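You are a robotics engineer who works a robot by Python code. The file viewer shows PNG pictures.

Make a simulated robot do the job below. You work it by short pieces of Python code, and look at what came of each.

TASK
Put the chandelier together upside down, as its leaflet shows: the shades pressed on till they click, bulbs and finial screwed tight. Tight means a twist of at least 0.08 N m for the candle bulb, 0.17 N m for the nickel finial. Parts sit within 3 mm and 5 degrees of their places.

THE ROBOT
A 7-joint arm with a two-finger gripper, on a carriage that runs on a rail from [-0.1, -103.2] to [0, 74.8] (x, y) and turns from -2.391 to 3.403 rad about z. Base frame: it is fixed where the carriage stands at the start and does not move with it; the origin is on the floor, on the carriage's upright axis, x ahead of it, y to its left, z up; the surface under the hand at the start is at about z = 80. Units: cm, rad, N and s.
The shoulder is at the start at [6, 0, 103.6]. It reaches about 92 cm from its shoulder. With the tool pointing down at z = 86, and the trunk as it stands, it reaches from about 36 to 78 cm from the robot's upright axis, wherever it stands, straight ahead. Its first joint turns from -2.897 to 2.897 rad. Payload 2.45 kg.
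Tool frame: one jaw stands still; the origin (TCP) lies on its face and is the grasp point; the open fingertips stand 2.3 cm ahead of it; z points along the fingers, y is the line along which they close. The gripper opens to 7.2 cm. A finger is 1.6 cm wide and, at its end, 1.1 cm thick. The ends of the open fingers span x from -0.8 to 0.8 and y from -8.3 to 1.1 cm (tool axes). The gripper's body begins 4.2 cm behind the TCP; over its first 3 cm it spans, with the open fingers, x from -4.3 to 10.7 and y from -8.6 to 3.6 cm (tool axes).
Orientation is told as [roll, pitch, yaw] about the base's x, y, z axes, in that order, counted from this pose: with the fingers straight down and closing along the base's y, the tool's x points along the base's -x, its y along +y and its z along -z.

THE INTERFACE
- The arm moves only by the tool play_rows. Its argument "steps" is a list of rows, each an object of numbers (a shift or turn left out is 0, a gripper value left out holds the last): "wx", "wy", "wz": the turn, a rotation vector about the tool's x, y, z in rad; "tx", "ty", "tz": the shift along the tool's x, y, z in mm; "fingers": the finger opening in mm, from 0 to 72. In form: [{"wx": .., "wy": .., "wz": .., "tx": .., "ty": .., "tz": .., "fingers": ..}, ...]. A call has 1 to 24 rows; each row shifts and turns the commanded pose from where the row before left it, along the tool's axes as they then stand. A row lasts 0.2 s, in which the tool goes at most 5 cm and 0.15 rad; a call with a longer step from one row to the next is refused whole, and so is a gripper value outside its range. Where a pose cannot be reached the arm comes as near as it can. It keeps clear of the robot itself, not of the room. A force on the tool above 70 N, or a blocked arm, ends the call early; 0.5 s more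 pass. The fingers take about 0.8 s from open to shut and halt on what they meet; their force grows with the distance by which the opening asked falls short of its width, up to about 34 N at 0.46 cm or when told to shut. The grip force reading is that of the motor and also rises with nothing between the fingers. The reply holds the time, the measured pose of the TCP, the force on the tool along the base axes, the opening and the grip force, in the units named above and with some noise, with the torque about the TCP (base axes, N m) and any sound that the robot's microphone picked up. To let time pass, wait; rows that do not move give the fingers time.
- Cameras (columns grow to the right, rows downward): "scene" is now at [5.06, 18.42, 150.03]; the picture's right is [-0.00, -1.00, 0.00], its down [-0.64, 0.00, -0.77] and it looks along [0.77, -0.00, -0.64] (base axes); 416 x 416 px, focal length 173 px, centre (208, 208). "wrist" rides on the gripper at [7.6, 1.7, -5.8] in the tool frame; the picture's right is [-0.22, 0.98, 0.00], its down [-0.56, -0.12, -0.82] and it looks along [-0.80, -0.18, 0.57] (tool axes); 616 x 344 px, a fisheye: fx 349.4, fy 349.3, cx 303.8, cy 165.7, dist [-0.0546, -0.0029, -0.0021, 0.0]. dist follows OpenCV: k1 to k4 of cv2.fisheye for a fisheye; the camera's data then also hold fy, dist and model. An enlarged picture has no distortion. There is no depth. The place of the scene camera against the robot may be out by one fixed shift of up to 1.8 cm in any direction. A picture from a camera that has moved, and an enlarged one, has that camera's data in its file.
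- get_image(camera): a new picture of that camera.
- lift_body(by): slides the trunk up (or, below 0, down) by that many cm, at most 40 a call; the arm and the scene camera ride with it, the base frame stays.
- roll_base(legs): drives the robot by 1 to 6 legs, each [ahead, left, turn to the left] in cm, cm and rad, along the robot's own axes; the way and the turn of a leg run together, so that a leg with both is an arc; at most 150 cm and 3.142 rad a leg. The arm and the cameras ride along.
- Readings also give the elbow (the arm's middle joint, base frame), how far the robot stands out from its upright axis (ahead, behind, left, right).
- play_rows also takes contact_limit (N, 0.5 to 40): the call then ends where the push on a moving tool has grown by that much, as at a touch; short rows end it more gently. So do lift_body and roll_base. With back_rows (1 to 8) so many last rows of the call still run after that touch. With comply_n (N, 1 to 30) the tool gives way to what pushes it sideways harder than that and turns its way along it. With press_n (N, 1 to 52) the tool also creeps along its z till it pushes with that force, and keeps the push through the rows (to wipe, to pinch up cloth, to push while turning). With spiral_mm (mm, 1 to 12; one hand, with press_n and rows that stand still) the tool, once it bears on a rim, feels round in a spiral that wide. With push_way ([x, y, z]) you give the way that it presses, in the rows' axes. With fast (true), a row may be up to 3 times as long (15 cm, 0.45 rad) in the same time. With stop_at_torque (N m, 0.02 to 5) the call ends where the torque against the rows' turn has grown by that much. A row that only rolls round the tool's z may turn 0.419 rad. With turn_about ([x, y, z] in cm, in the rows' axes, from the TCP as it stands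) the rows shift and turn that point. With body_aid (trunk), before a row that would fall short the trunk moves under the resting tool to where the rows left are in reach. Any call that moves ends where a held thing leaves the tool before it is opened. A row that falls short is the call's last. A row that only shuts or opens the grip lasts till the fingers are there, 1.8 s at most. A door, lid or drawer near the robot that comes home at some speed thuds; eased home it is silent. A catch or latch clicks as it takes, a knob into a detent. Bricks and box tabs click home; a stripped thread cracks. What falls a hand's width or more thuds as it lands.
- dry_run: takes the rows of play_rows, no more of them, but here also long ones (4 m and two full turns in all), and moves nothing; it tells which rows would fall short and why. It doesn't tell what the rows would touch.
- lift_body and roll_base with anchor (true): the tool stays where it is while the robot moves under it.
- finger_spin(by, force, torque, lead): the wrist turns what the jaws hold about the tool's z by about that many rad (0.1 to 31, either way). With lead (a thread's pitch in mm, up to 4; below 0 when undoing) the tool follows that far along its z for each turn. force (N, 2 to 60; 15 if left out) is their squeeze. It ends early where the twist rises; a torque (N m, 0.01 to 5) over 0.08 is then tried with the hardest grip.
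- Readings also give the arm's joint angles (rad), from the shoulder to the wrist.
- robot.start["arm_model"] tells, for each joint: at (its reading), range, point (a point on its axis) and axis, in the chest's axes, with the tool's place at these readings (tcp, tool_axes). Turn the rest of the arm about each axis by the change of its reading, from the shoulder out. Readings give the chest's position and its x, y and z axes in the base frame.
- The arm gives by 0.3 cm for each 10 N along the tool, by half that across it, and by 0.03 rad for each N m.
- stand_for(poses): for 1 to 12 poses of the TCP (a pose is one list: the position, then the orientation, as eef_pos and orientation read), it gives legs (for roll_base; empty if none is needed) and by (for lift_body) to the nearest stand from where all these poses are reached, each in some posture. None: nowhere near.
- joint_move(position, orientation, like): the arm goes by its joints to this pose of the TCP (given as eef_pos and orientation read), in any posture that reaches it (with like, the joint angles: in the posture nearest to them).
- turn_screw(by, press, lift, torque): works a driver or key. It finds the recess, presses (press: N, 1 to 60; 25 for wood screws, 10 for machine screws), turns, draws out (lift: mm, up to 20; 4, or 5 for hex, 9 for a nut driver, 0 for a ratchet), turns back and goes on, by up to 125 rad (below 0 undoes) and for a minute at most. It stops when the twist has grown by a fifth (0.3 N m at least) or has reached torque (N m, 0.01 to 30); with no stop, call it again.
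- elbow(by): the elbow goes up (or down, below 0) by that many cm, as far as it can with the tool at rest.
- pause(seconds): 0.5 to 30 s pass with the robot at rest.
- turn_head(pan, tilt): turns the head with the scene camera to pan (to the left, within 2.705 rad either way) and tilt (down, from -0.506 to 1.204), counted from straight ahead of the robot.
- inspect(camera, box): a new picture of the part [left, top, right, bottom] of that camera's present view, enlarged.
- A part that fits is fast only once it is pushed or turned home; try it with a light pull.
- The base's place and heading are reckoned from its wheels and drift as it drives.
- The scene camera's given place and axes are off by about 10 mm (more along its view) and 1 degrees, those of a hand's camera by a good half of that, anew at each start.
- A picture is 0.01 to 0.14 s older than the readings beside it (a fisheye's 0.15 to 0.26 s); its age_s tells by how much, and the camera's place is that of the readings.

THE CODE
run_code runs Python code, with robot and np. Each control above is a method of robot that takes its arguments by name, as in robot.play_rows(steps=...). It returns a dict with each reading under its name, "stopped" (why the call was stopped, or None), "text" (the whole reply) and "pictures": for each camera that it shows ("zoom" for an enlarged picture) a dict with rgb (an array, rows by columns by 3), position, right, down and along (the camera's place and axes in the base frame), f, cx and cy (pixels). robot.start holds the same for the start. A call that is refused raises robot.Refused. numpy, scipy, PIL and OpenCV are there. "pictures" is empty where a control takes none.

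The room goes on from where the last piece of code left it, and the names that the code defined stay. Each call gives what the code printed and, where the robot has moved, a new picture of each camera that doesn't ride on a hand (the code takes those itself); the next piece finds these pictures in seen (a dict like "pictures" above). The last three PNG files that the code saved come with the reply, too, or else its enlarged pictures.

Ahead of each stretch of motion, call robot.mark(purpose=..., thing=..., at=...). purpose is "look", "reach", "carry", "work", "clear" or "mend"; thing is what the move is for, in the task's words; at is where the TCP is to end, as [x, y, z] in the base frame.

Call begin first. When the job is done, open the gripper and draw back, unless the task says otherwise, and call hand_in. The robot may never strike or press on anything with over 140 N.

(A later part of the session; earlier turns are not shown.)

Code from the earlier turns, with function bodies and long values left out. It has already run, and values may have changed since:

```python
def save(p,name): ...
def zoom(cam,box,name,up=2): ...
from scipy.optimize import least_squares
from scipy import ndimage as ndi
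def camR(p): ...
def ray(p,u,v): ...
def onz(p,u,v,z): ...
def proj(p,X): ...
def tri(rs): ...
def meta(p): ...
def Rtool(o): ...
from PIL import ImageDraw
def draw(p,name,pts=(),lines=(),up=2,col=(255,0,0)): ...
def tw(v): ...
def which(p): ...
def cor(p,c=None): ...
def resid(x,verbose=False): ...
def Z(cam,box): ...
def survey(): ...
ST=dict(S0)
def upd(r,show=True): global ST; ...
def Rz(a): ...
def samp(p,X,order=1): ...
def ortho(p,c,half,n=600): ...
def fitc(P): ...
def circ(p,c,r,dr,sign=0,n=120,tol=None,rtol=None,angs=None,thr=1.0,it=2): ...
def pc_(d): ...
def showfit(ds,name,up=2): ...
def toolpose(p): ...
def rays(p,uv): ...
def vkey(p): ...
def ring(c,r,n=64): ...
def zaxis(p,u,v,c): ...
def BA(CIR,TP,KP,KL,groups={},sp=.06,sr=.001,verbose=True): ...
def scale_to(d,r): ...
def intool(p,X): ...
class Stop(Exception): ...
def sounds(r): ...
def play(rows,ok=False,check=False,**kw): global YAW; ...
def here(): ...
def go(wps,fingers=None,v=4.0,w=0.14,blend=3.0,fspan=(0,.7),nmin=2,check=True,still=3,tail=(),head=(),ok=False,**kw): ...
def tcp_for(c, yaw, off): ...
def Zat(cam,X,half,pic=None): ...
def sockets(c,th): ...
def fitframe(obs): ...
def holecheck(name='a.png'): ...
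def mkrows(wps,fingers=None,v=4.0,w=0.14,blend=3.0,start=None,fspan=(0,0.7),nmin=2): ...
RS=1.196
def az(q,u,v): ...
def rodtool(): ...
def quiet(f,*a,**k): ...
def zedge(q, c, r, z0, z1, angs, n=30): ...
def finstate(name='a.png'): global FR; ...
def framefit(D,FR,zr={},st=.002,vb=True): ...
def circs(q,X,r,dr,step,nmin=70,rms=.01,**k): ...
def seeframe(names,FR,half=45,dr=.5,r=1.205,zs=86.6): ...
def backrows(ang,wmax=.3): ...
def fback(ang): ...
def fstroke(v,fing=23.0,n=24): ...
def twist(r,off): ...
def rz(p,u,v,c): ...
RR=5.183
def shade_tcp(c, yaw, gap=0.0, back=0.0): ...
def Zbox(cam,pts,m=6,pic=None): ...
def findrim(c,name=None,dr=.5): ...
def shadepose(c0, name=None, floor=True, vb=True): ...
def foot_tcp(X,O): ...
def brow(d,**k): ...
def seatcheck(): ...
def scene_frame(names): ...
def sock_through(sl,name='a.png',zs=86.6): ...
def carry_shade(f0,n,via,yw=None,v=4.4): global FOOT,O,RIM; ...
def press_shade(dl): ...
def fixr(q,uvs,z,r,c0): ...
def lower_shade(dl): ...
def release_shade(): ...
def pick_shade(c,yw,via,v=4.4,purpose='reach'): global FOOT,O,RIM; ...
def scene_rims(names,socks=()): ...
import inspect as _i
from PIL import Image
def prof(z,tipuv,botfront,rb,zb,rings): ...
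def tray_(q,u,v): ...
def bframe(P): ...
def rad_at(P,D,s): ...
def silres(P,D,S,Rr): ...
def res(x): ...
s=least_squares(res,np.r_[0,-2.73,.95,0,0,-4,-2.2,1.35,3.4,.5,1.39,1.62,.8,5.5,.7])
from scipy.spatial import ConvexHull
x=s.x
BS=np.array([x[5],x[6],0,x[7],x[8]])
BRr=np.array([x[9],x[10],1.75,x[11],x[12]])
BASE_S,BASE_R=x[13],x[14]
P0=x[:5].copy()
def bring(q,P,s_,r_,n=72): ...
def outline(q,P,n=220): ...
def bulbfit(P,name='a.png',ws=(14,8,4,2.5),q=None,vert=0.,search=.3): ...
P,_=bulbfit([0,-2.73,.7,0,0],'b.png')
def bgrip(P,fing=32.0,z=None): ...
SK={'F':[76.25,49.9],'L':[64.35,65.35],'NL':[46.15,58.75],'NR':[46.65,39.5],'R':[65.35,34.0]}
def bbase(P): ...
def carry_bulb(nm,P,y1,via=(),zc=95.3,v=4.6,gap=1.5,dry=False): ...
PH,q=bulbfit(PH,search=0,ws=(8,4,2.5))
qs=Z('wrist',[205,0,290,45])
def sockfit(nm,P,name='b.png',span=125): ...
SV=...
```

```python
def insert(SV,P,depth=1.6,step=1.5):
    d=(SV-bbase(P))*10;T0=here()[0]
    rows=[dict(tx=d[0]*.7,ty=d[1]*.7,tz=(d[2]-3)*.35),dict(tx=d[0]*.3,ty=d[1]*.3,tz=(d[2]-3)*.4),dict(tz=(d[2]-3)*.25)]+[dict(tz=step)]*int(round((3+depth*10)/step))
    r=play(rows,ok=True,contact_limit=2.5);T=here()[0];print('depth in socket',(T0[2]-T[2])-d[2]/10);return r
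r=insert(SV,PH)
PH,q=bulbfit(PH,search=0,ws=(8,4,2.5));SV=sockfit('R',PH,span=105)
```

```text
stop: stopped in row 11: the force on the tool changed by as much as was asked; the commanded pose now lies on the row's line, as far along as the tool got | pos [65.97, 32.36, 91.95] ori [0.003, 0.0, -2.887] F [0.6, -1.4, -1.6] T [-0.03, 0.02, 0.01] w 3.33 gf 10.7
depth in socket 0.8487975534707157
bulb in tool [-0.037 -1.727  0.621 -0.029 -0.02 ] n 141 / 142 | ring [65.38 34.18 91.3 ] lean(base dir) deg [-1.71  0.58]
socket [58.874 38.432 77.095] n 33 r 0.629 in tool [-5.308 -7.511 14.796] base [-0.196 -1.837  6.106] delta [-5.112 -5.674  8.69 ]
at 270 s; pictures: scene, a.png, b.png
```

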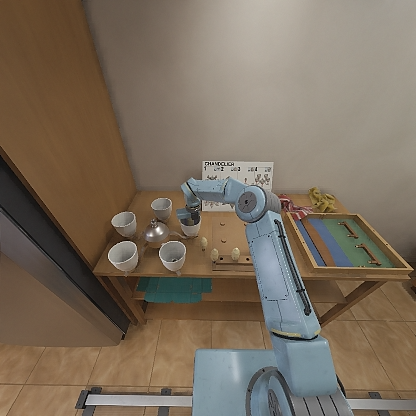

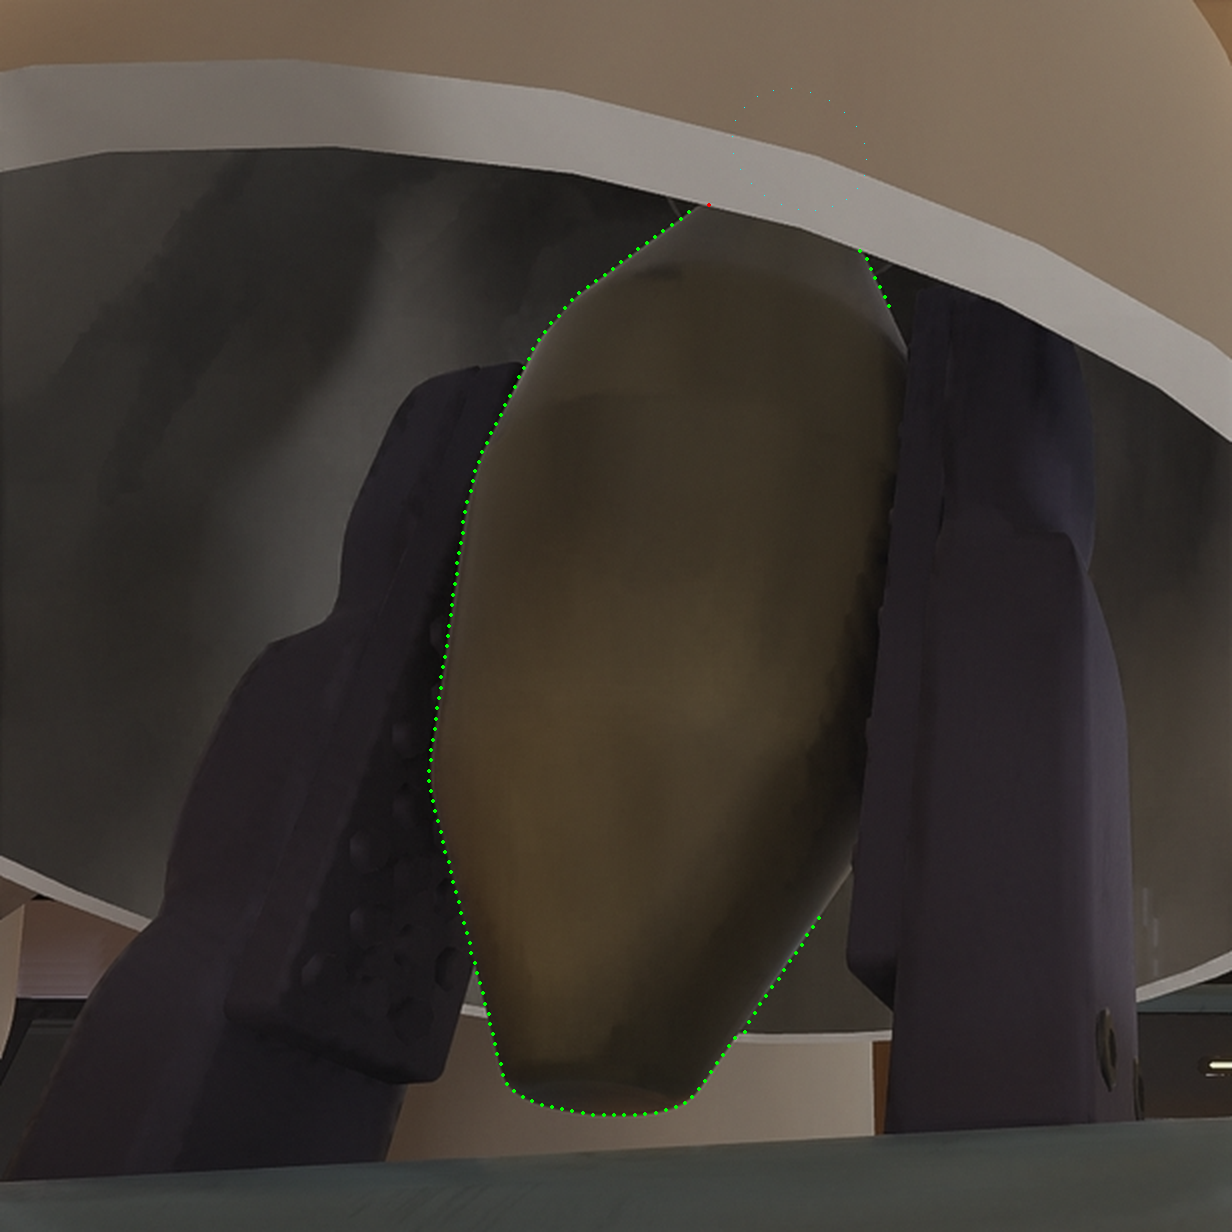

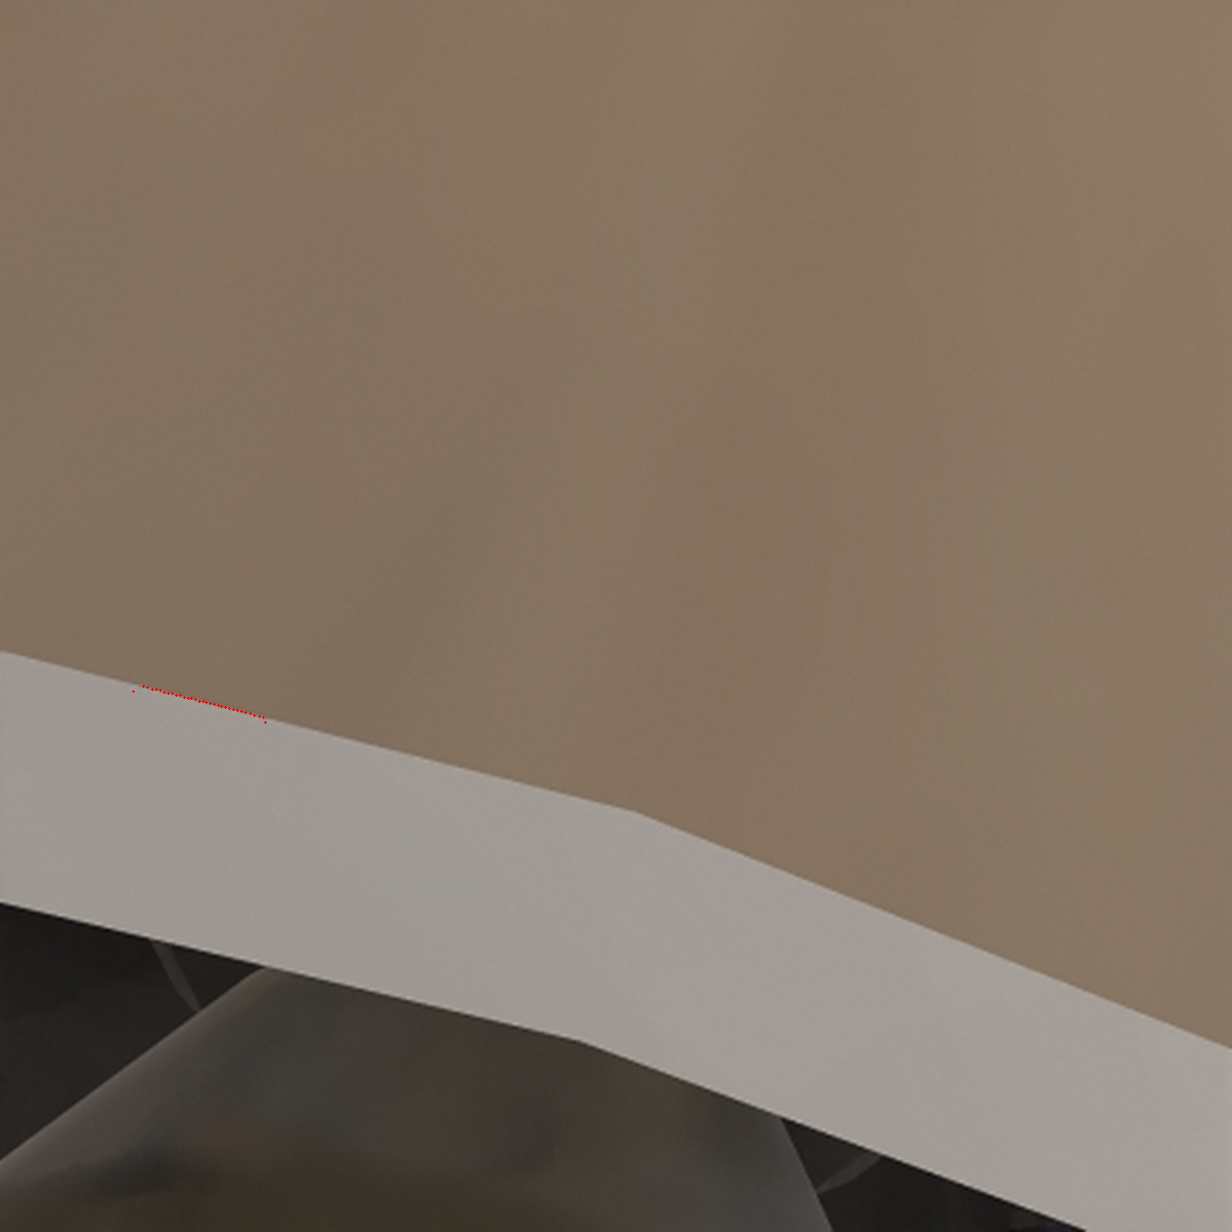

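```python
def rimfit(X0,name=None,ws=(22,10,4,2.5),box=(110,20,400,300)):
    q=Z('wrist',list(box));pc=cor(q);T,R=toolpose(q);im=ndi.gaussian_filter(np.asarray(q['rgb']).astype(float),(1,1,0));Y=im.mean(2)+8
    F=np.stack([np.log(Y)*.6,(im[...,0]-im[...,1])/Y*2,(im[...,1]-im[...,2])/Y*2],-1);Gy,Gx=np.gradient(F,axis=(0,1));X=np.array(X0,float)
    a=np.linspace(0,2*np.pi,240,endpoint=False);e=np.c_[np.cos(a),np.sin(a),0*a]
    for w in ws:
        EE=[];RRr=[]
        for rr in (4.875,RR):
            W=X+rr*e;U=proj(pc,W);d=np.roll(U,-1,0)-np.roll(U,1,0);N=np.c_[d[:,1],-d[:,0]];N/=np.linalg.norm(N,axis=1)[:,None];N*=np.sign(((proj(pc,X+(rr+.05)*e)-U)*N).sum(1))[:,None]*(1 if rr<5 else -1)
            D=(W-pc['position'])@R;azm=np.degrees(np.arctan2(-D[:,1],-D[:,0]));dist=np.hypot(D[:,0],D[:,1])
            m=(U>8).all(1)&(U<608).all(1)&((dist<5.5)|(azm<0)|(azm>60))&((W-pc['position'])@pc['along']>0);U=U[m];N=N[m]
            t=np.arange(-w,w+.01,.25);Xs=U[:,None]+N[:,None]*t[None,:,None];cc=[Xs[...,1]-.5,Xs[...,0]-.5]
            g=sum(wt*(ndi.map_coordinates(Gx[...,k],cc,order=1)*N[:,None,0]+ndi.map_coordinates(Gy[...,k],cc,order=1)*N[:,None,1]) for k,wt in enumerate((1,-.5,-.5)))*np.exp(-.5*(t/w)**2)
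            j=g.argmax(1);k=(g.max(1)>.02)&(j>0)&(j<len(t)-1);EE+=list(Xs[np.arange(len(U)),j][k]);RRr+=[rr]*k.sum()
        EE=np.array(EE);RRr=np.array(RRr);D=np.array([ray(pc,*u)[1] for u in EE]);o=pc['position']
        so=least_squares(lambda X:np.linalg.norm(o[:2]+D[:,:2]*((X[2]-o[2])/D[:,2:])-X[:2],axis=1)-RRr,X,loss='cauchy',f_scale=.02 if w<8 else .05);X=so.x
    ok=np.abs(so.fun)<.04
    if name:
        I=Image.fromarray(np.asarray(q['rgb']).astype(np.uint8)).resize((1232,1232),Image.LANCZOS);d=ImageDraw.Draw(I)
        for e_,k in zip(EE*2,ok): d.ellipse([e_[0]-2,e_[1]-2,e_[0]+2,e_[1]+2],fill=(0,255,0) if k else (255,0,0))
        I.save(name)
    v=R.T@(X-T);print('rim',X.round(2),'in tool',v.round(3),'n',ok.sum(),'/',len(ok));return v,X
for b in ((40,20,470,300),(10,20,500,300)): v,X=rimfit([65.33,34.12,93.46],'b.png',box=b)
PH,q=bulbfit(PH,None,search=0,ws=(8,4,2.5));print(PH[:3]-v)
```

```text
rim [65.34 34.19 93.5 ] in tool [-0.066 -1.74  -1.58 ] n 187 / 187
rim [65.35 34.19 93.5 ] in tool [-0.062 -1.74  -1.582] n 253 / 255
bulb in tool [-0.036 -1.726  0.621 -0.029 -0.02 ] n 140 / 141 | ring [65.38 34.18 91.3 ] lean(base dir) deg [-1.72  0.59]
[0.026 0.015 2.203]
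at 270 s; pictures: b.png
```

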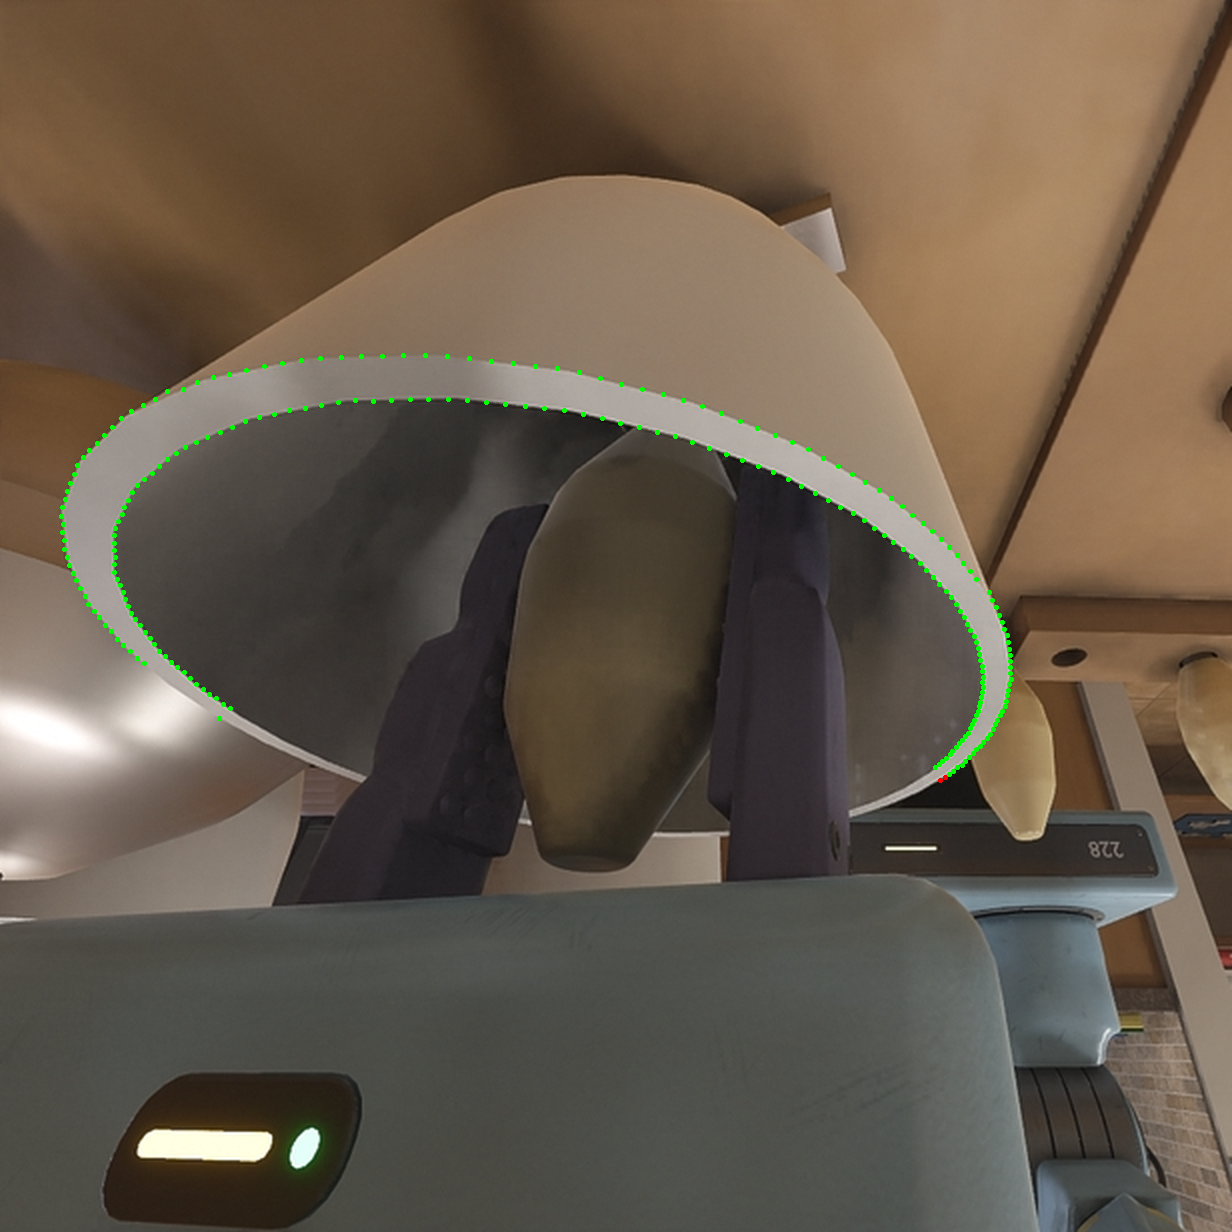

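```python
PIV=[0.05,-1.6,0]
def bstate(name=None,name2=None,P=None):
    global RX,PH
    v,RX=rimfit(RX,name2,box=(10,20,500,300))
    P,q=bulbfit(PH if P is None else P,name,search=0 if P is None else .2,ws=(14,8,4,2.5));d=P[:3]-v;print('   ring - rim',d.round(3),'depth',round(d[2]+BASE_S-6.83,3));PH=P;return P,v
RX=X
robot.mark(purpose='work',thing='candle bulb',at=[65.35,34.15,91.0])
r=play([dict(wz=.08)]+[dict(wz=.148)]*23,ok=True,turn_about=PIV,comply_n=2,press_n=3,stop_at_torque=.08)
print(r['text']);P,v=bstate('a.png');print(twist(r,PIV))
```

```text
stop: None | pos [65.59, 35.7, 91.74] ori [-0.003, -0.004, -0.088] F [1.4, 0.7, 0.4] T [-0.04, 0.04, 0.04] w 3.33 gf 10.7
time_s: 275.8
eef_pos: [65.59, 35.7, 91.74]
orientation: [-0.003, -0.004, -0.088]
ft_force: [1.4, 0.7, 0.4]
ft_torque: [-0.04, 0.04, 0.04]
grip_width: 3.33
finger_force: 10.7
joint angles: [-0.426, 0.99, 0.035, 1.101, -0.382, 1.236, 0.216]
elbow: [38.34, 22.52, 122.81]
joints allow a turn about the tool's z of: [4.189, -3.491]
trunk travel left (down, up): [-51.9, 7.1]
robot x, y, heading: [-0.02, 7.2, 0.003]
stands out: [71.1, 22.8, 88.5, 131.6]
chest position: [0.01, 7.38, 103.64]
chest axes: [[1.0, 0.0041, -0.0001], [-0.0041, 1.0, 0.0], [0.0001, 0.0, 1.0]]
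head pan, tilt: [-0.003, 0.693]
rim [65.67 34.08 93.59] in tool [-0.072 -1.756 -1.749] n 265 / 265
bulb in tool [-0.094 -1.783  0.65   0.002  0.006] n 132 / 140 | ring [65.69 34.05 91.19] lean(base dir) deg [-0.01  0.08]
   ring - rim [-0.022 -0.027  2.399] depth 1.057
0.01908142165655724
at 276 s; pictures: scene, a.png
```

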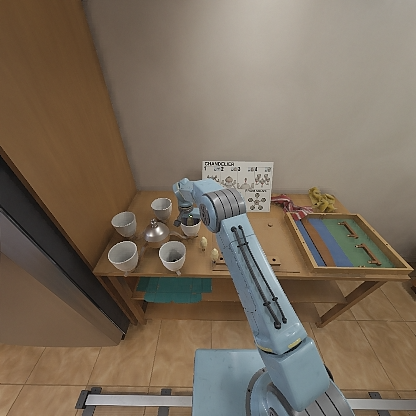

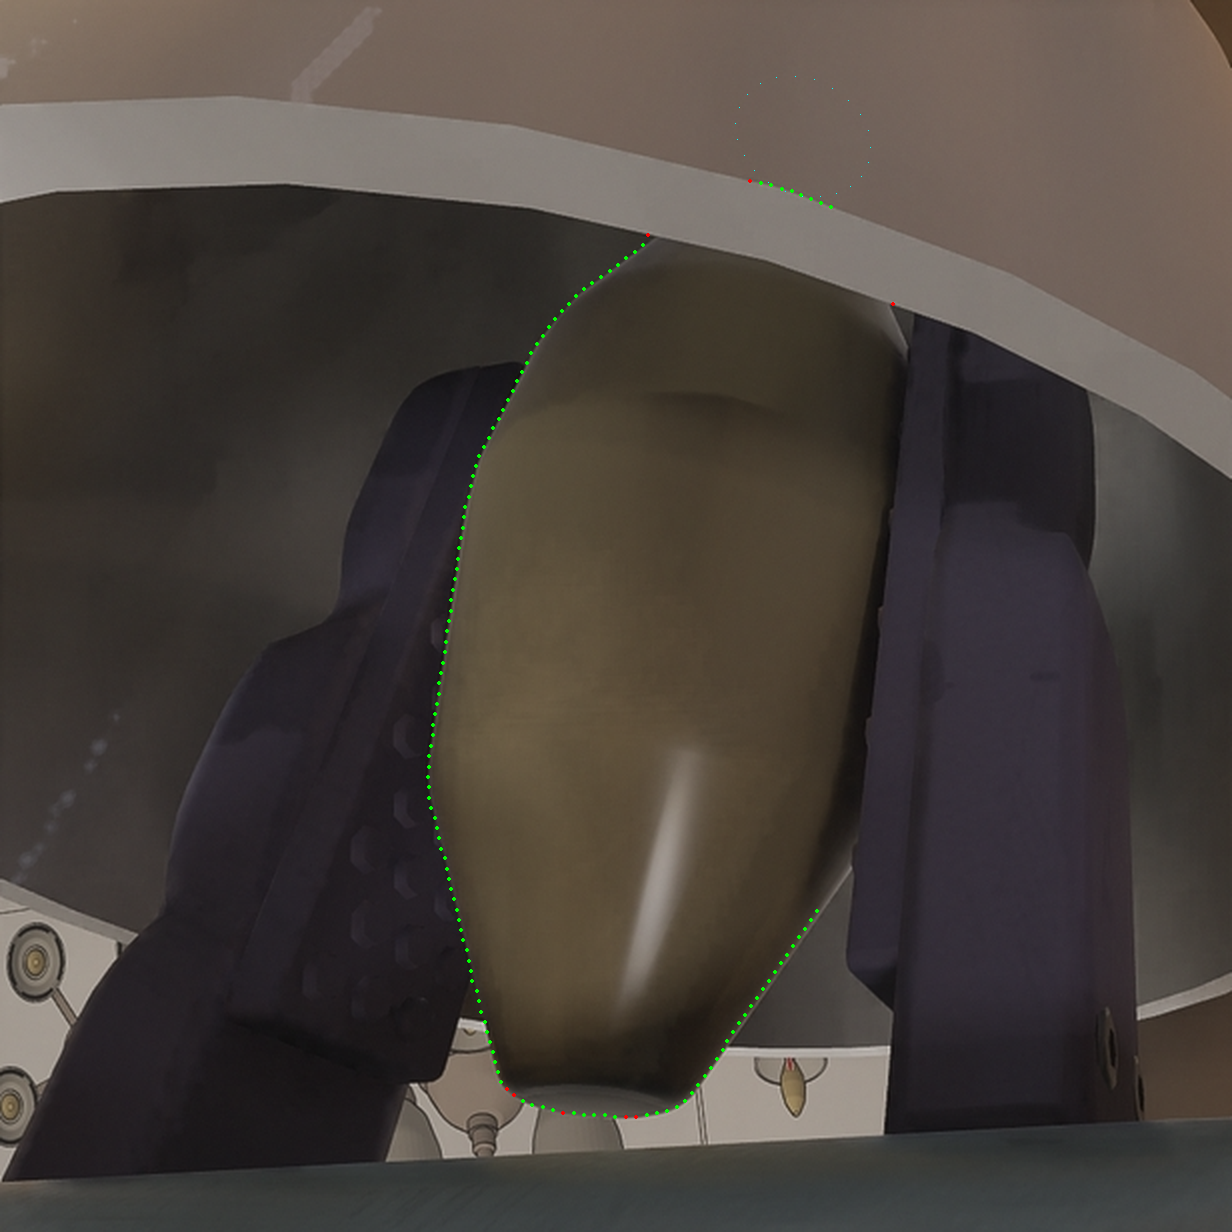

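```python
src=_i.getsource(bulbfit).replace("return a>np.radians(24.3)","""m=a>np.radians(24.3)
        if rim is not None:
            e=C[:2]+D[:,:2]*((rim[2]-C[2])/D[:,2:]);m&=~((np.linalg.norm(e-rim[:2],axis=1)>4.8)&(np.linalg.norm(e-C[:2],axis=1)<7))
        return m""").replace("search=.3):","search=.3,rim=None):")
exec(src)
def bstate(name=None,name2=None,P=None,vert=0.):
    global RX,PH
    v,RX=rimfit(RX,name2,box=(10,20,500,300))
    P,q=bulbfit(PH if P is None else np.r_[v+P,0,0],name,search=0,ws=(14,8,4,2.5),rim=v,vert=vert);d=P[:3]-v;print('   ring - rim',d.round(3),'depth',round(d[2]+BASE_S-6.83,3));PH=P;return P,v
r=play([dict(wz=.148)]*21+[dict(wz=.08)],ok=True,turn_about=PIV,comply_n=2,press_n=2,stop_at_torque=.08)
print(r['joint angles'],r["joints allow a turn about the tool's z of"],r['elbow']);P,v=bstate('a.png');print(twist(r,PIV))
```

```text
stop: None | pos [65.26, 32.48, 91.56] ori [0.004, 0.004, 3.003] F [0.8, -2.8, 3.4] T [0.01, 0.05, 0.01] w 3.27 gf 10.3
[-0.757, 1.065, -0.759, 1.21, 0.347, 1.335, 2.878] [1.047, -6.283] [34.82, 30.73, 120.65]
rim [65.41 34.2  93.52] in tool [-0.067 -1.726 -1.91 ] n 263 / 263
bulb in tool [-0.119 -1.792  0.629 -0.009 -0.01 ] n 117 / 125 | ring [65.38 34.27 90.98] lean(base dir) deg [-0.27  0.54]
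   ring - rim [-0.052 -0.066  2.539] depth 1.197
0.030198195303007068
at 281 s; pictures: scene, a.png
```

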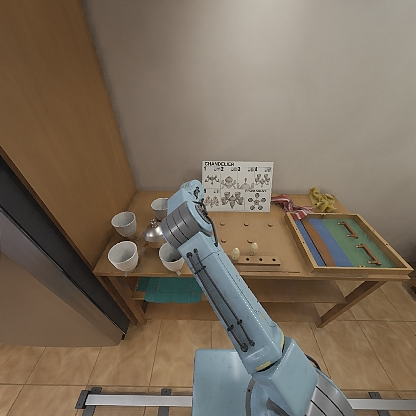

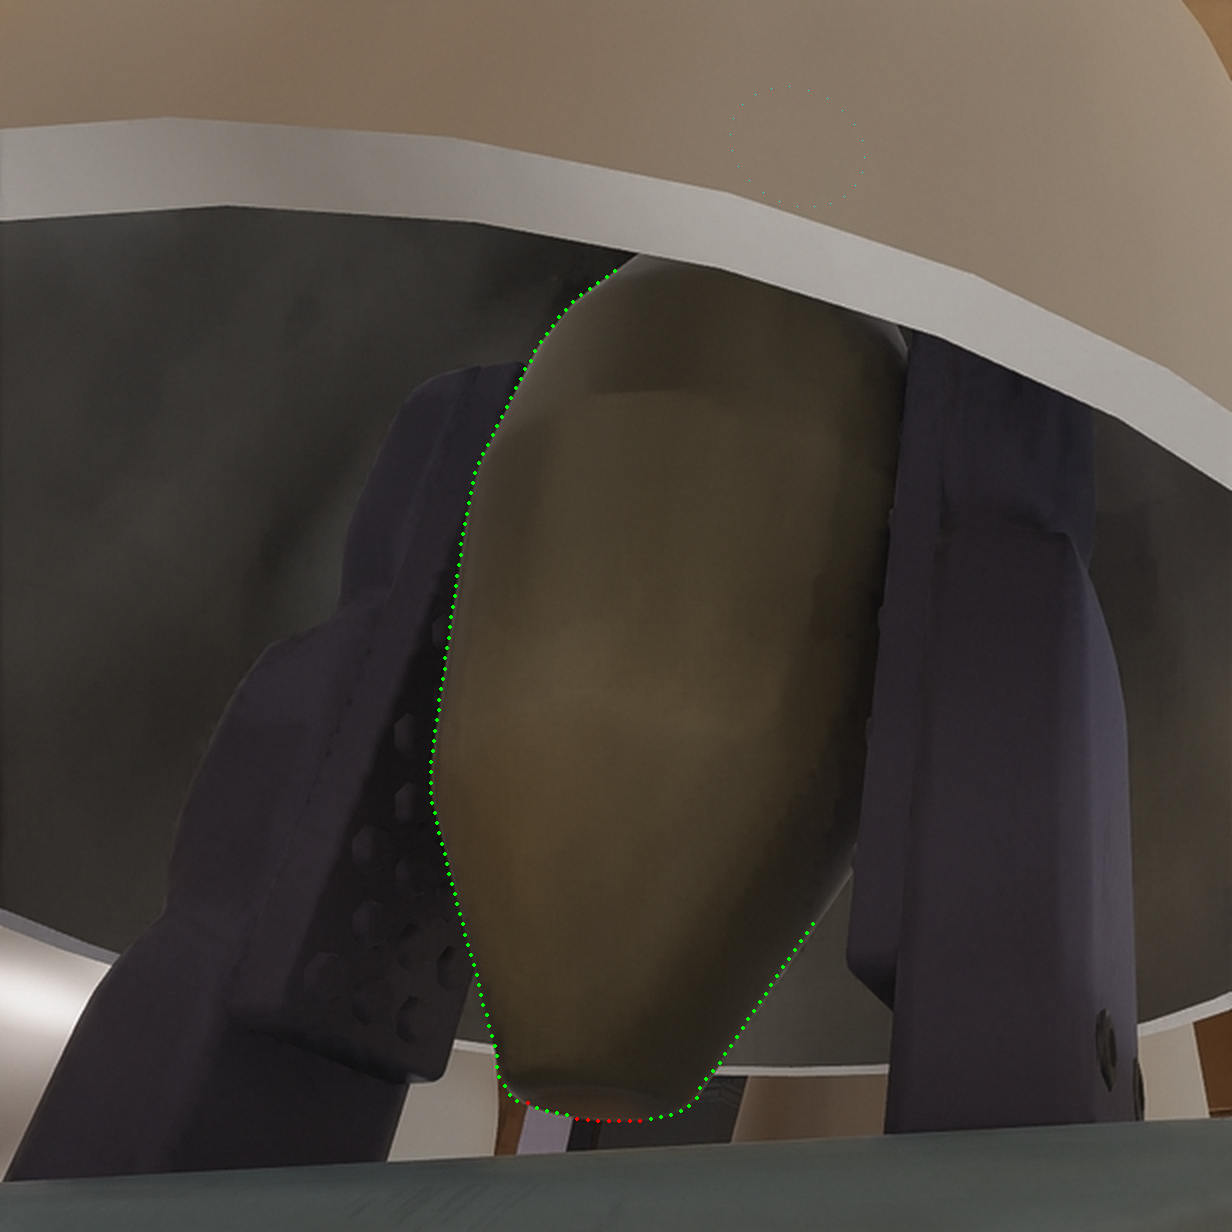

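```python
def bback(ang):
    play([dict(fingers=46)]);play([dict(ty=5.5)])
    r=play(backrows(ang)+[{}]*2,turn_about=[PIV[0],PIV[1]-.55,0],fast=True)
def bregrip(v,fing=31.7,dz=0):
    dx,dy=(np.array(v[:2])-[-.06,-1.75])*10
    return play([dict(tx=dx*.6,ty=dy*.6,tz=dz,fingers=39),dict(tx=dx*.4,ty=dy*.4),dict(fingers=fing)])
def bturn(ang,st=.07,press=None):
    done=0
    while done<ang-1e-3:
        a=min(ang-done,24*.148) if ang-done<=24*.148 else min((ang-done)/2,24*.148);n=int(np.ceil(a/.148-1e-6));kw={} if press is None else dict(press_n=press)
        r=play([dict(wz=a/n)]*n,ok=True,turn_about=PIV,comply_n=2,stop_at_torque=st,**kw);done+=a;print('   twist',round(twist(r,PIV),3),'q',r['joint angles'],'t',r['time_s'])
        if r['stopped']: break
    return r
print('finger outer az',np.degrees(az(q,1125/2,1050/2)))
dz=PH[2]-v[2];bback(6.3);P,v=bstate('a.png',P=np.array([0,0,dz]))
assert abs(v[0])<.5 and abs(v[1]+2.3)<.5
bregrip(v);r=bturn(5.9);P,v=bstate('b.png',P=np.array([0,0,dz+.25]))
```

```text
finger outer az 9.453554991078859
stop: None | pos [65.24, 32.44, 91.56] ori [0.004, 0.003, 3.0] F [0.7, -1.7, 0.8] T [-0.03, -0.03, -0.01] w 4.59 gf 0.0
stop: None | pos [65.15, 32.09, 91.46] ori [0.002, 0.003, 3.007] F [-0.2, -0.1, -0.4] T [-0.03, -0.01, -0.03] w 4.59 gf 0.1
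stop: None | pos [65.24, 32.0, 91.52] ori [-0.002, 0.007, 3.027] F [-0.3, -0.3, -1.0] T [0.02, -0.01, -0.04] w 4.59 gf 0.1
stop: None | pos [65.22, 31.99, 91.51] ori [-0.003, 0.006, 3.025] F [-0.1, 0.5, 0.1] T [-0.01, -0.01, 0.02] w 4.59 gf 0.1
rim [65.42 34.3  93.48] in tool [-0.118 -2.226 -2.029] n 232 / 233
bulb in tool [-0.153 -2.248  0.491 -0.037 -0.026] n 132 / 138 | ring [65.41 34.32 90.96] lean(base dir) deg [-1.46  1.78]
   ring - rim [-0.035 -0.022  2.52 ] depth 1.178
stop: None | pos [65.21, 32.44, 91.54] ori [-0.002, 0.005, 3.024] F [0.1, 0.2, 0.4] T [-0.01, 0.01, 0.0] w 3.33 gf 12.1
stop: stopped in row 13: the torque grew by the amount asked; the commanded pose is now the measured one | pos [63.65, 34.44, 91.43] ori [0.001, -0.004, 1.426] F [-0.9, 2.1, 0.4] T [0.0, -0.01, 0.04] w 3.33 gf 11.5
   twist 0.009 q [-0.278, 0.951, 0.3, 1.239, -0.602, 1.161, -1.124] t 293.6
rim [65.62 34.22 93.58] in tool [-0.087 -1.746 -2.028] n 262 / 262
bulb in tool [-0.143 -1.83   0.58  -0.013 -0.02 ] n 122 / 122 | ring [65.72 34.28 90.97] lean(base dir) deg [1.4  0.88]
   ring - rim [-0.056 -0.084  2.609] depth 1.266
at 294 s; pictures: scene, a.png, b.png
```

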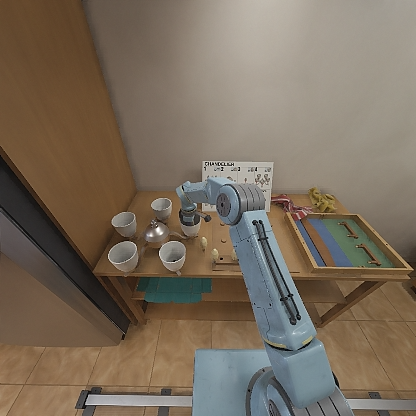

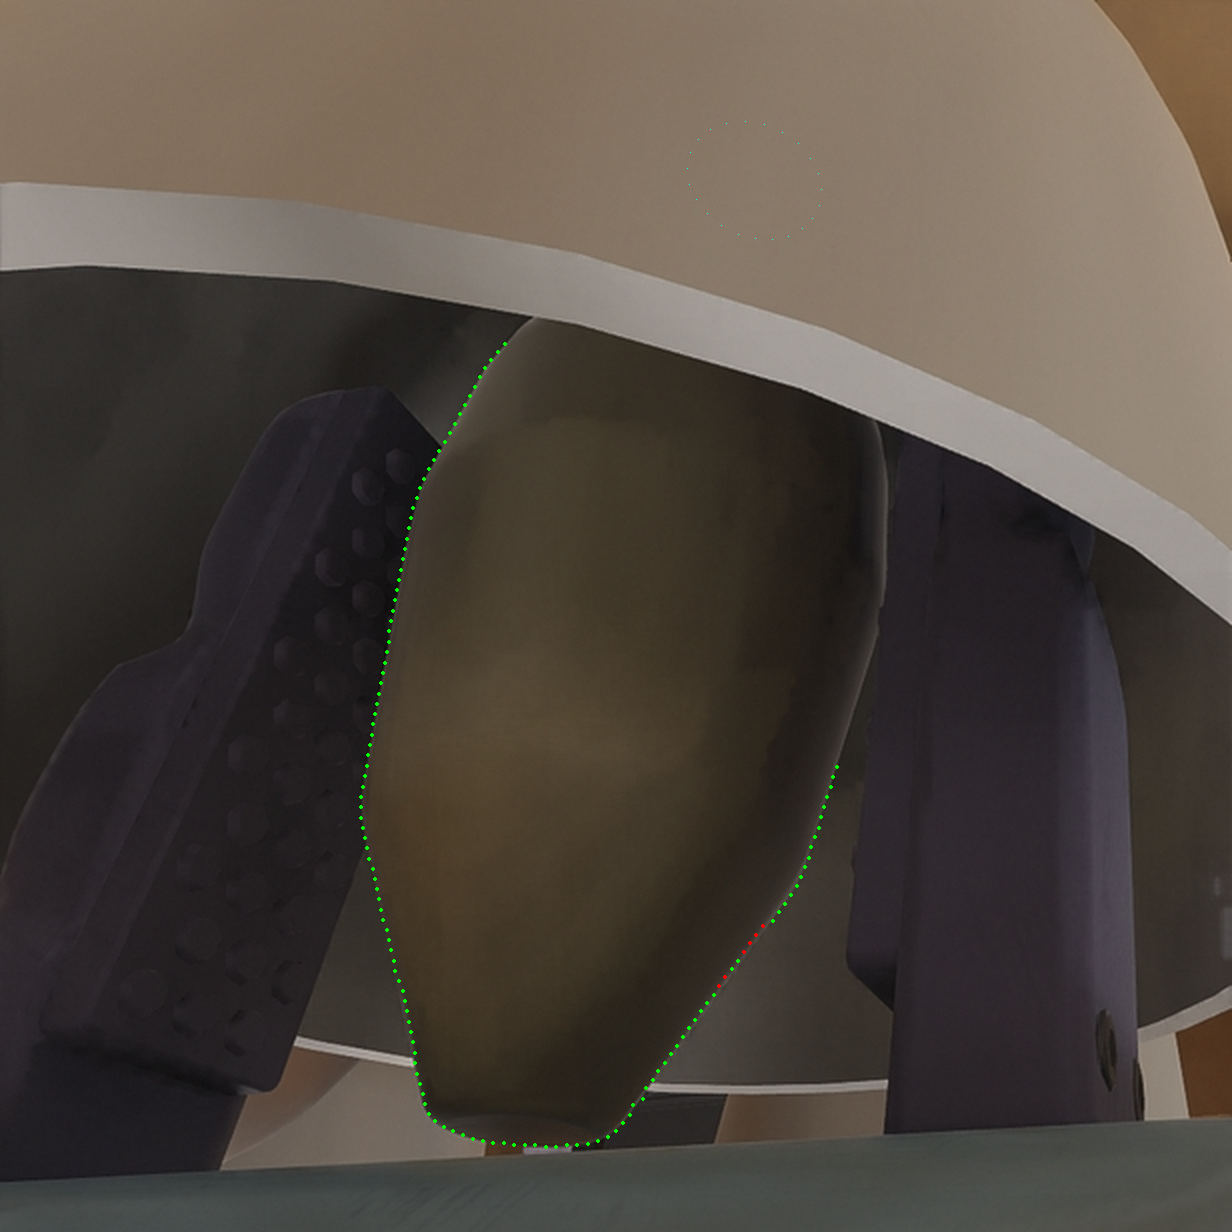

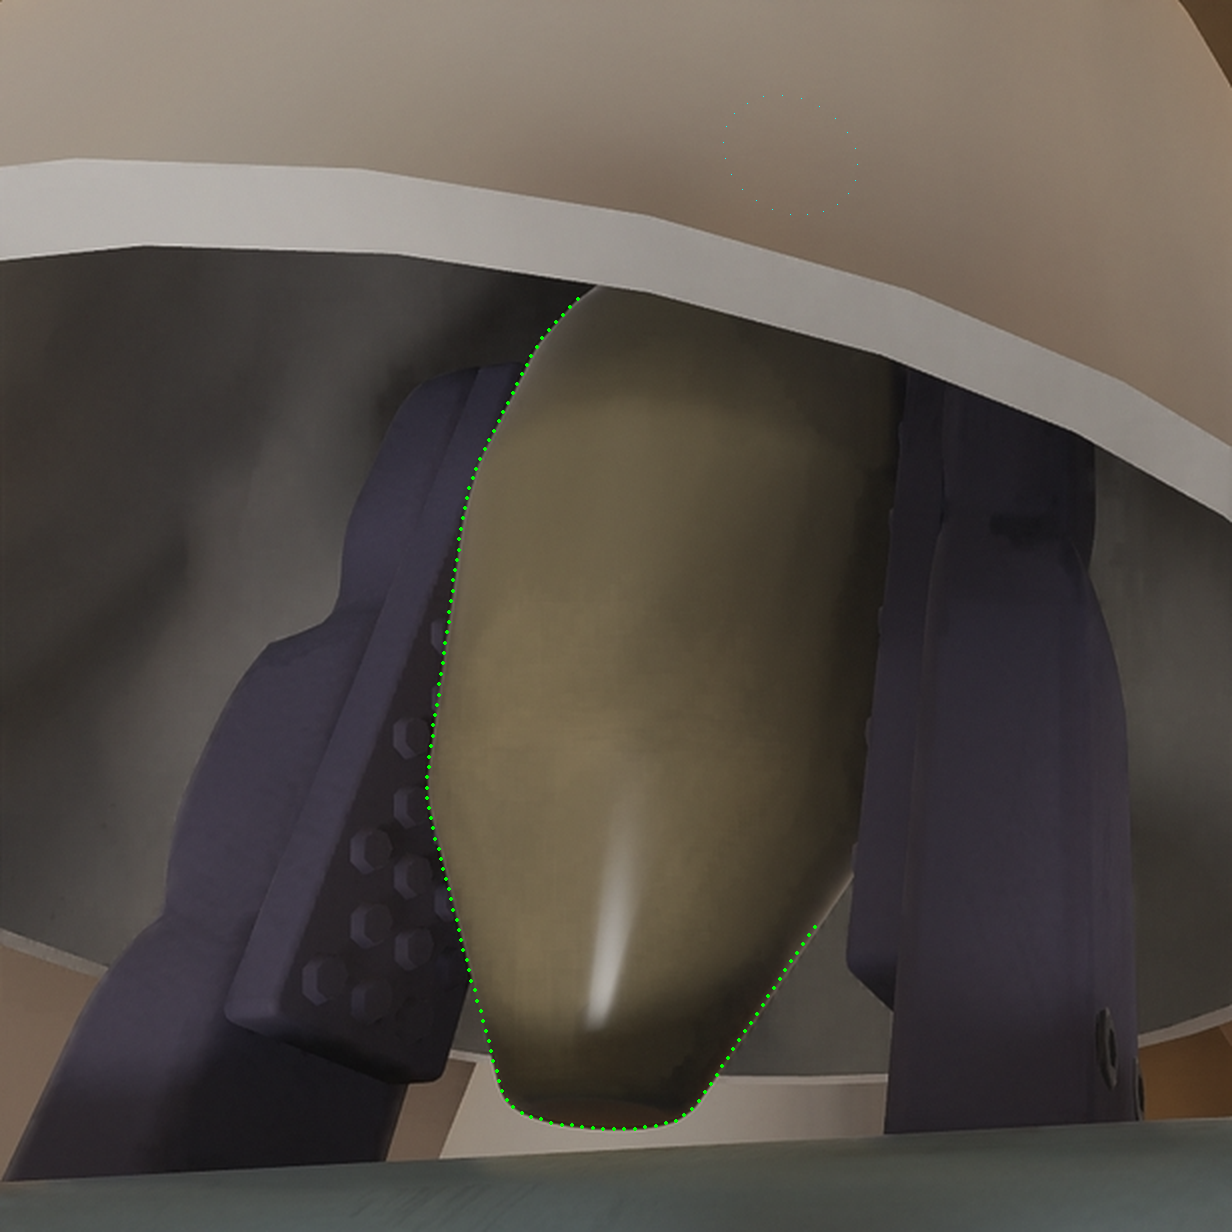

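```python
print(robot.get_image(camera='wrist').keys(), robot.dry_run(steps=[{}]).keys())
def bsteps(n,a=.1,goal=.13,cn=2):
    for i in range(n):
        r=robot.play_rows(steps=[dict(wz=a)],turn_about=PIV,**({} if cn is None else dict(comply_n=cn)));upd(r,False);sounds(r);t=twist(r,PIV);print(i,'yaw',r['orientation'][2],'F',r['ft_force'],'Tz',r['ft_torque'][2],'twist',round(t,3),'t',r['time_s'],r['stopped'])
        if t>=goal or r['stopped']: break
    return r
r=bsteps(4,.1,cn=None)
```

```text
dict_keys(['stopped', 'text', 'taken', 'pictures']) dict_keys(['stopped', 'text', 'every row is in reach', 'pictures'])
0 yaw 1.324 F [-0.8, -0.2, -1.8] Tz 0.0 twist 0.007 t 294.7 None
1 yaw 1.217 F [1.0, 0.8, 0.0] Tz -0.01 twist -0.028 t 295.3 None
2 yaw 1.12 F [1.5, 0.8, 0.4] Tz -0.01 twist -0.032 t 295.8 None
3 yaw 1.018 F [0.6, 0.9, 0.1] Tz -0.02 twist -0.037 t 296.3 None
at 296 s; pictures: scene
```

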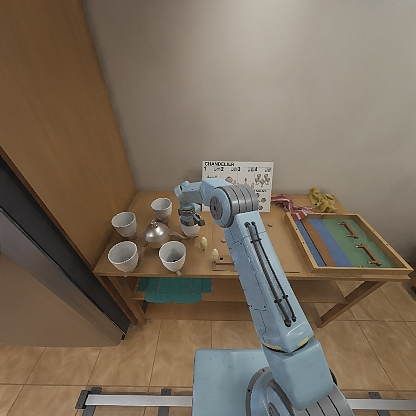

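```python
r=bturn(3.55,st=.11);P,v=bstate('b.png',P=np.array([0,0,2.75]))
```

```text
stop: None | pos [66.35, 32.77, 91.26] ori [0.004, -0.001, -2.513] F [-0.1, -3.3, -0.7] T [-0.01, -0.02, 0.05] w 3.25 gf 11.5
   twist 0.019 q [-0.689, 1.061, -0.642, 1.141, 0.246, 1.321, 2.189] t 305.1
rim [65.3  34.09 93.56] in tool [-0.09  -1.722 -2.147] n 254 / 260
bulb in tool [-0.219 -1.878  0.651 -0.003 -0.016] n 118 / 119 | ring [65.11 34.13 90.77] lean(base dir) deg [-0.61  0.45]
   ring - rim [-0.129 -0.156  2.798] depth 1.456
at 305 s; pictures: scene, b.png
```

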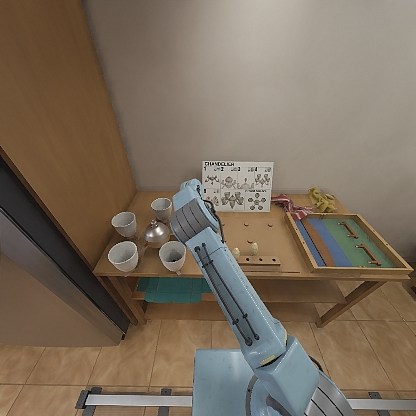

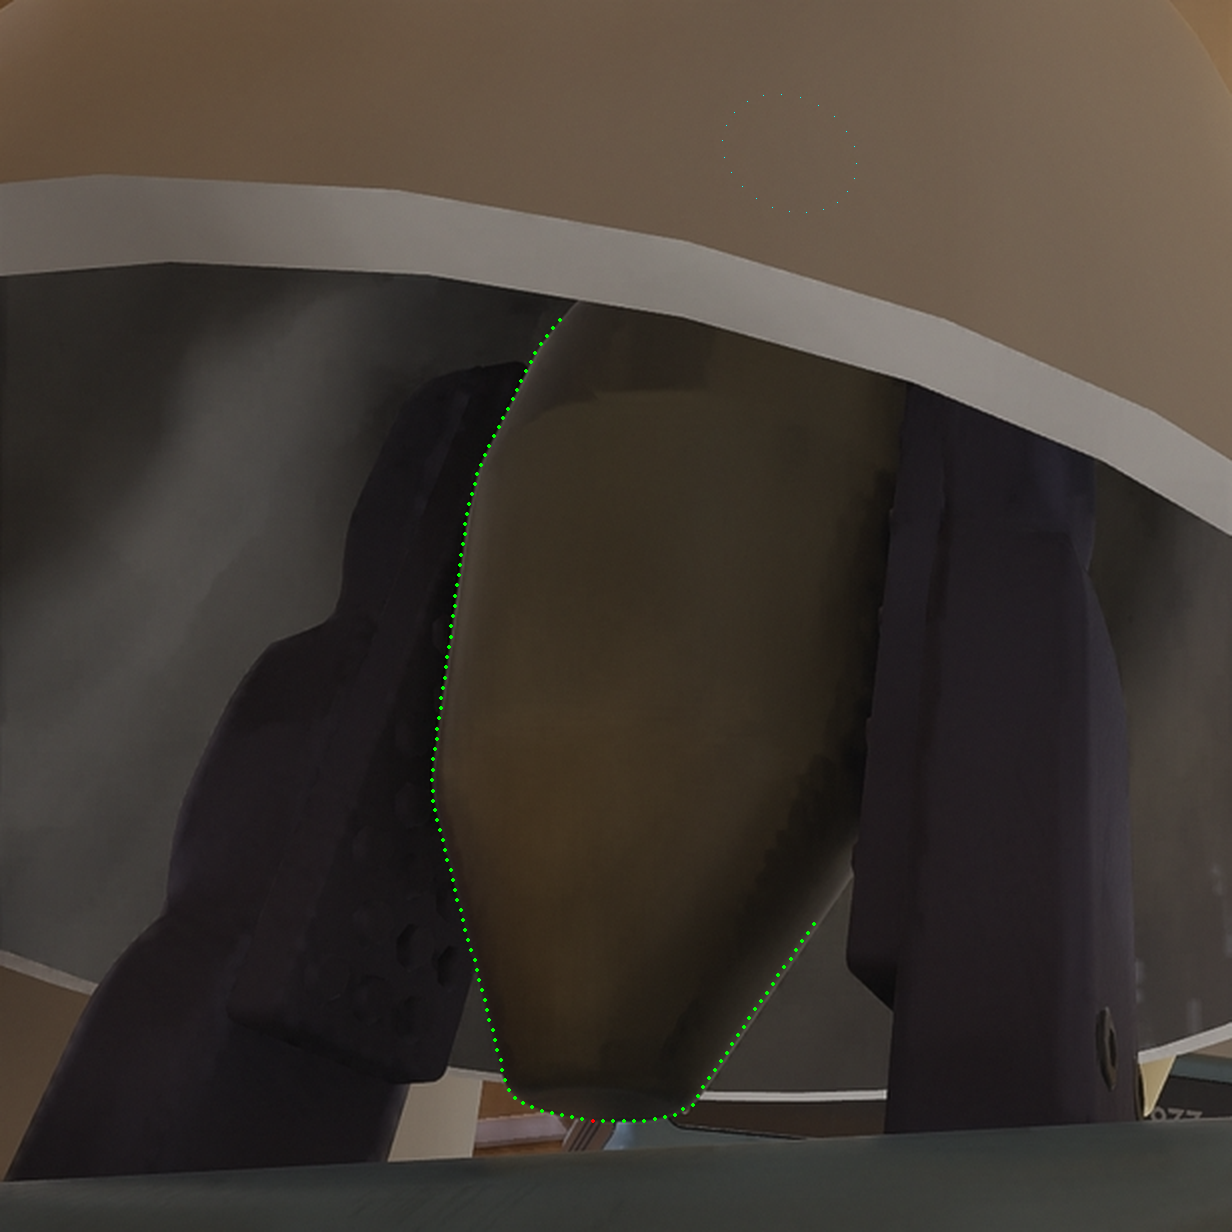

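```python
TOT=12.21
bback(5.65);P,v=bstate('a.png',P=np.array([0,0,2.78]),vert=3.)
assert abs(v[0])<.5 and abs(v[1]+2.3)<.5
bregrip(v);y0=here()[1][2];r=bturn(6.0,st=.11);TOT+=y0-here()[1][2];print('total',TOT);P,v=bstate('b.png',P=np.array([0,0,2.23+TOT*.045]),vert=3.)
```

```text
stop: None | pos [66.44, 32.92, 91.65] ori [-0.002, 0.007, -2.515] F [2.3, -2.5, -1.2] T [-0.02, -0.01, -0.01] w 4.6 gf 0.0
stop: None | pos [66.68, 32.27, 91.48] ori [-0.004, 0.005, -2.514] F [-0.8, 0.1, 0.6] T [-0.03, 0.03, -0.01] w 4.6 gf 0.1
stop: None | pos [65.52, 31.93, 91.51] ori [-0.001, 0.001, -3.141] F [0.4, 0.3, 0.0] T [0.02, -0.02, -0.05] w 4.6 gf 0.0
rim [65.38 34.25 93.48] in tool [-0.144 -2.262 -1.999] n 229 / 230
bulb in tool [-0.164 -2.283  0.753 -0.027 -0.02 ] n 135 / 137 | ring [65.37 34.28 90.73] lean(base dir) deg [-1.36  1.25]
   ring - rim [-0.02  -0.021  2.752] depth 1.41
stop: None | pos [65.41, 32.47, 91.5] ori [-0.001, 0.001, -3.141] F [-0.2, 0.4, 0.0] T [0.04, 0.0, 0.01] w 3.28 gf 11.0
stop: None | pos [65.12, 35.78, 91.37] ori [0.0, -0.006, 0.158] F [3.6, 3.4, -0.5] T [-0.03, 0.0, 0.09] w 3.28 gf 10.9
   twist 0.026 q [-0.452, 0.979, -0.019, 1.136, -0.312, 1.197, -0.051] t 320.7
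stop: None | pos [65.93, 32.61, 91.24] ori [0.002, -0.002, -2.84] F [-1.2, -2.6, -1.1] T [0.0, -0.03, 0.04] w 3.28 gf 11.1
   twist 0.01 q [-0.74, 1.084, -0.754, 1.173, 0.342, 1.351, 2.438] t 325.3
total 18.192592344813708
rim [65.33 34.07 93.46] in tool [-0.064 -1.723 -2.24 ] n 237 / 239
bulb in tool [-0.133 -1.804  0.775 -0.027 -0.026] n 104 / 113 | ring [65.23 34.13 90.44] lean(base dir) deg [-1.96  0.97]
   ring - rim [-0.069 -0.081  3.015] depth 1.672
at 325 s; pictures: scene, a.png, b.png
```

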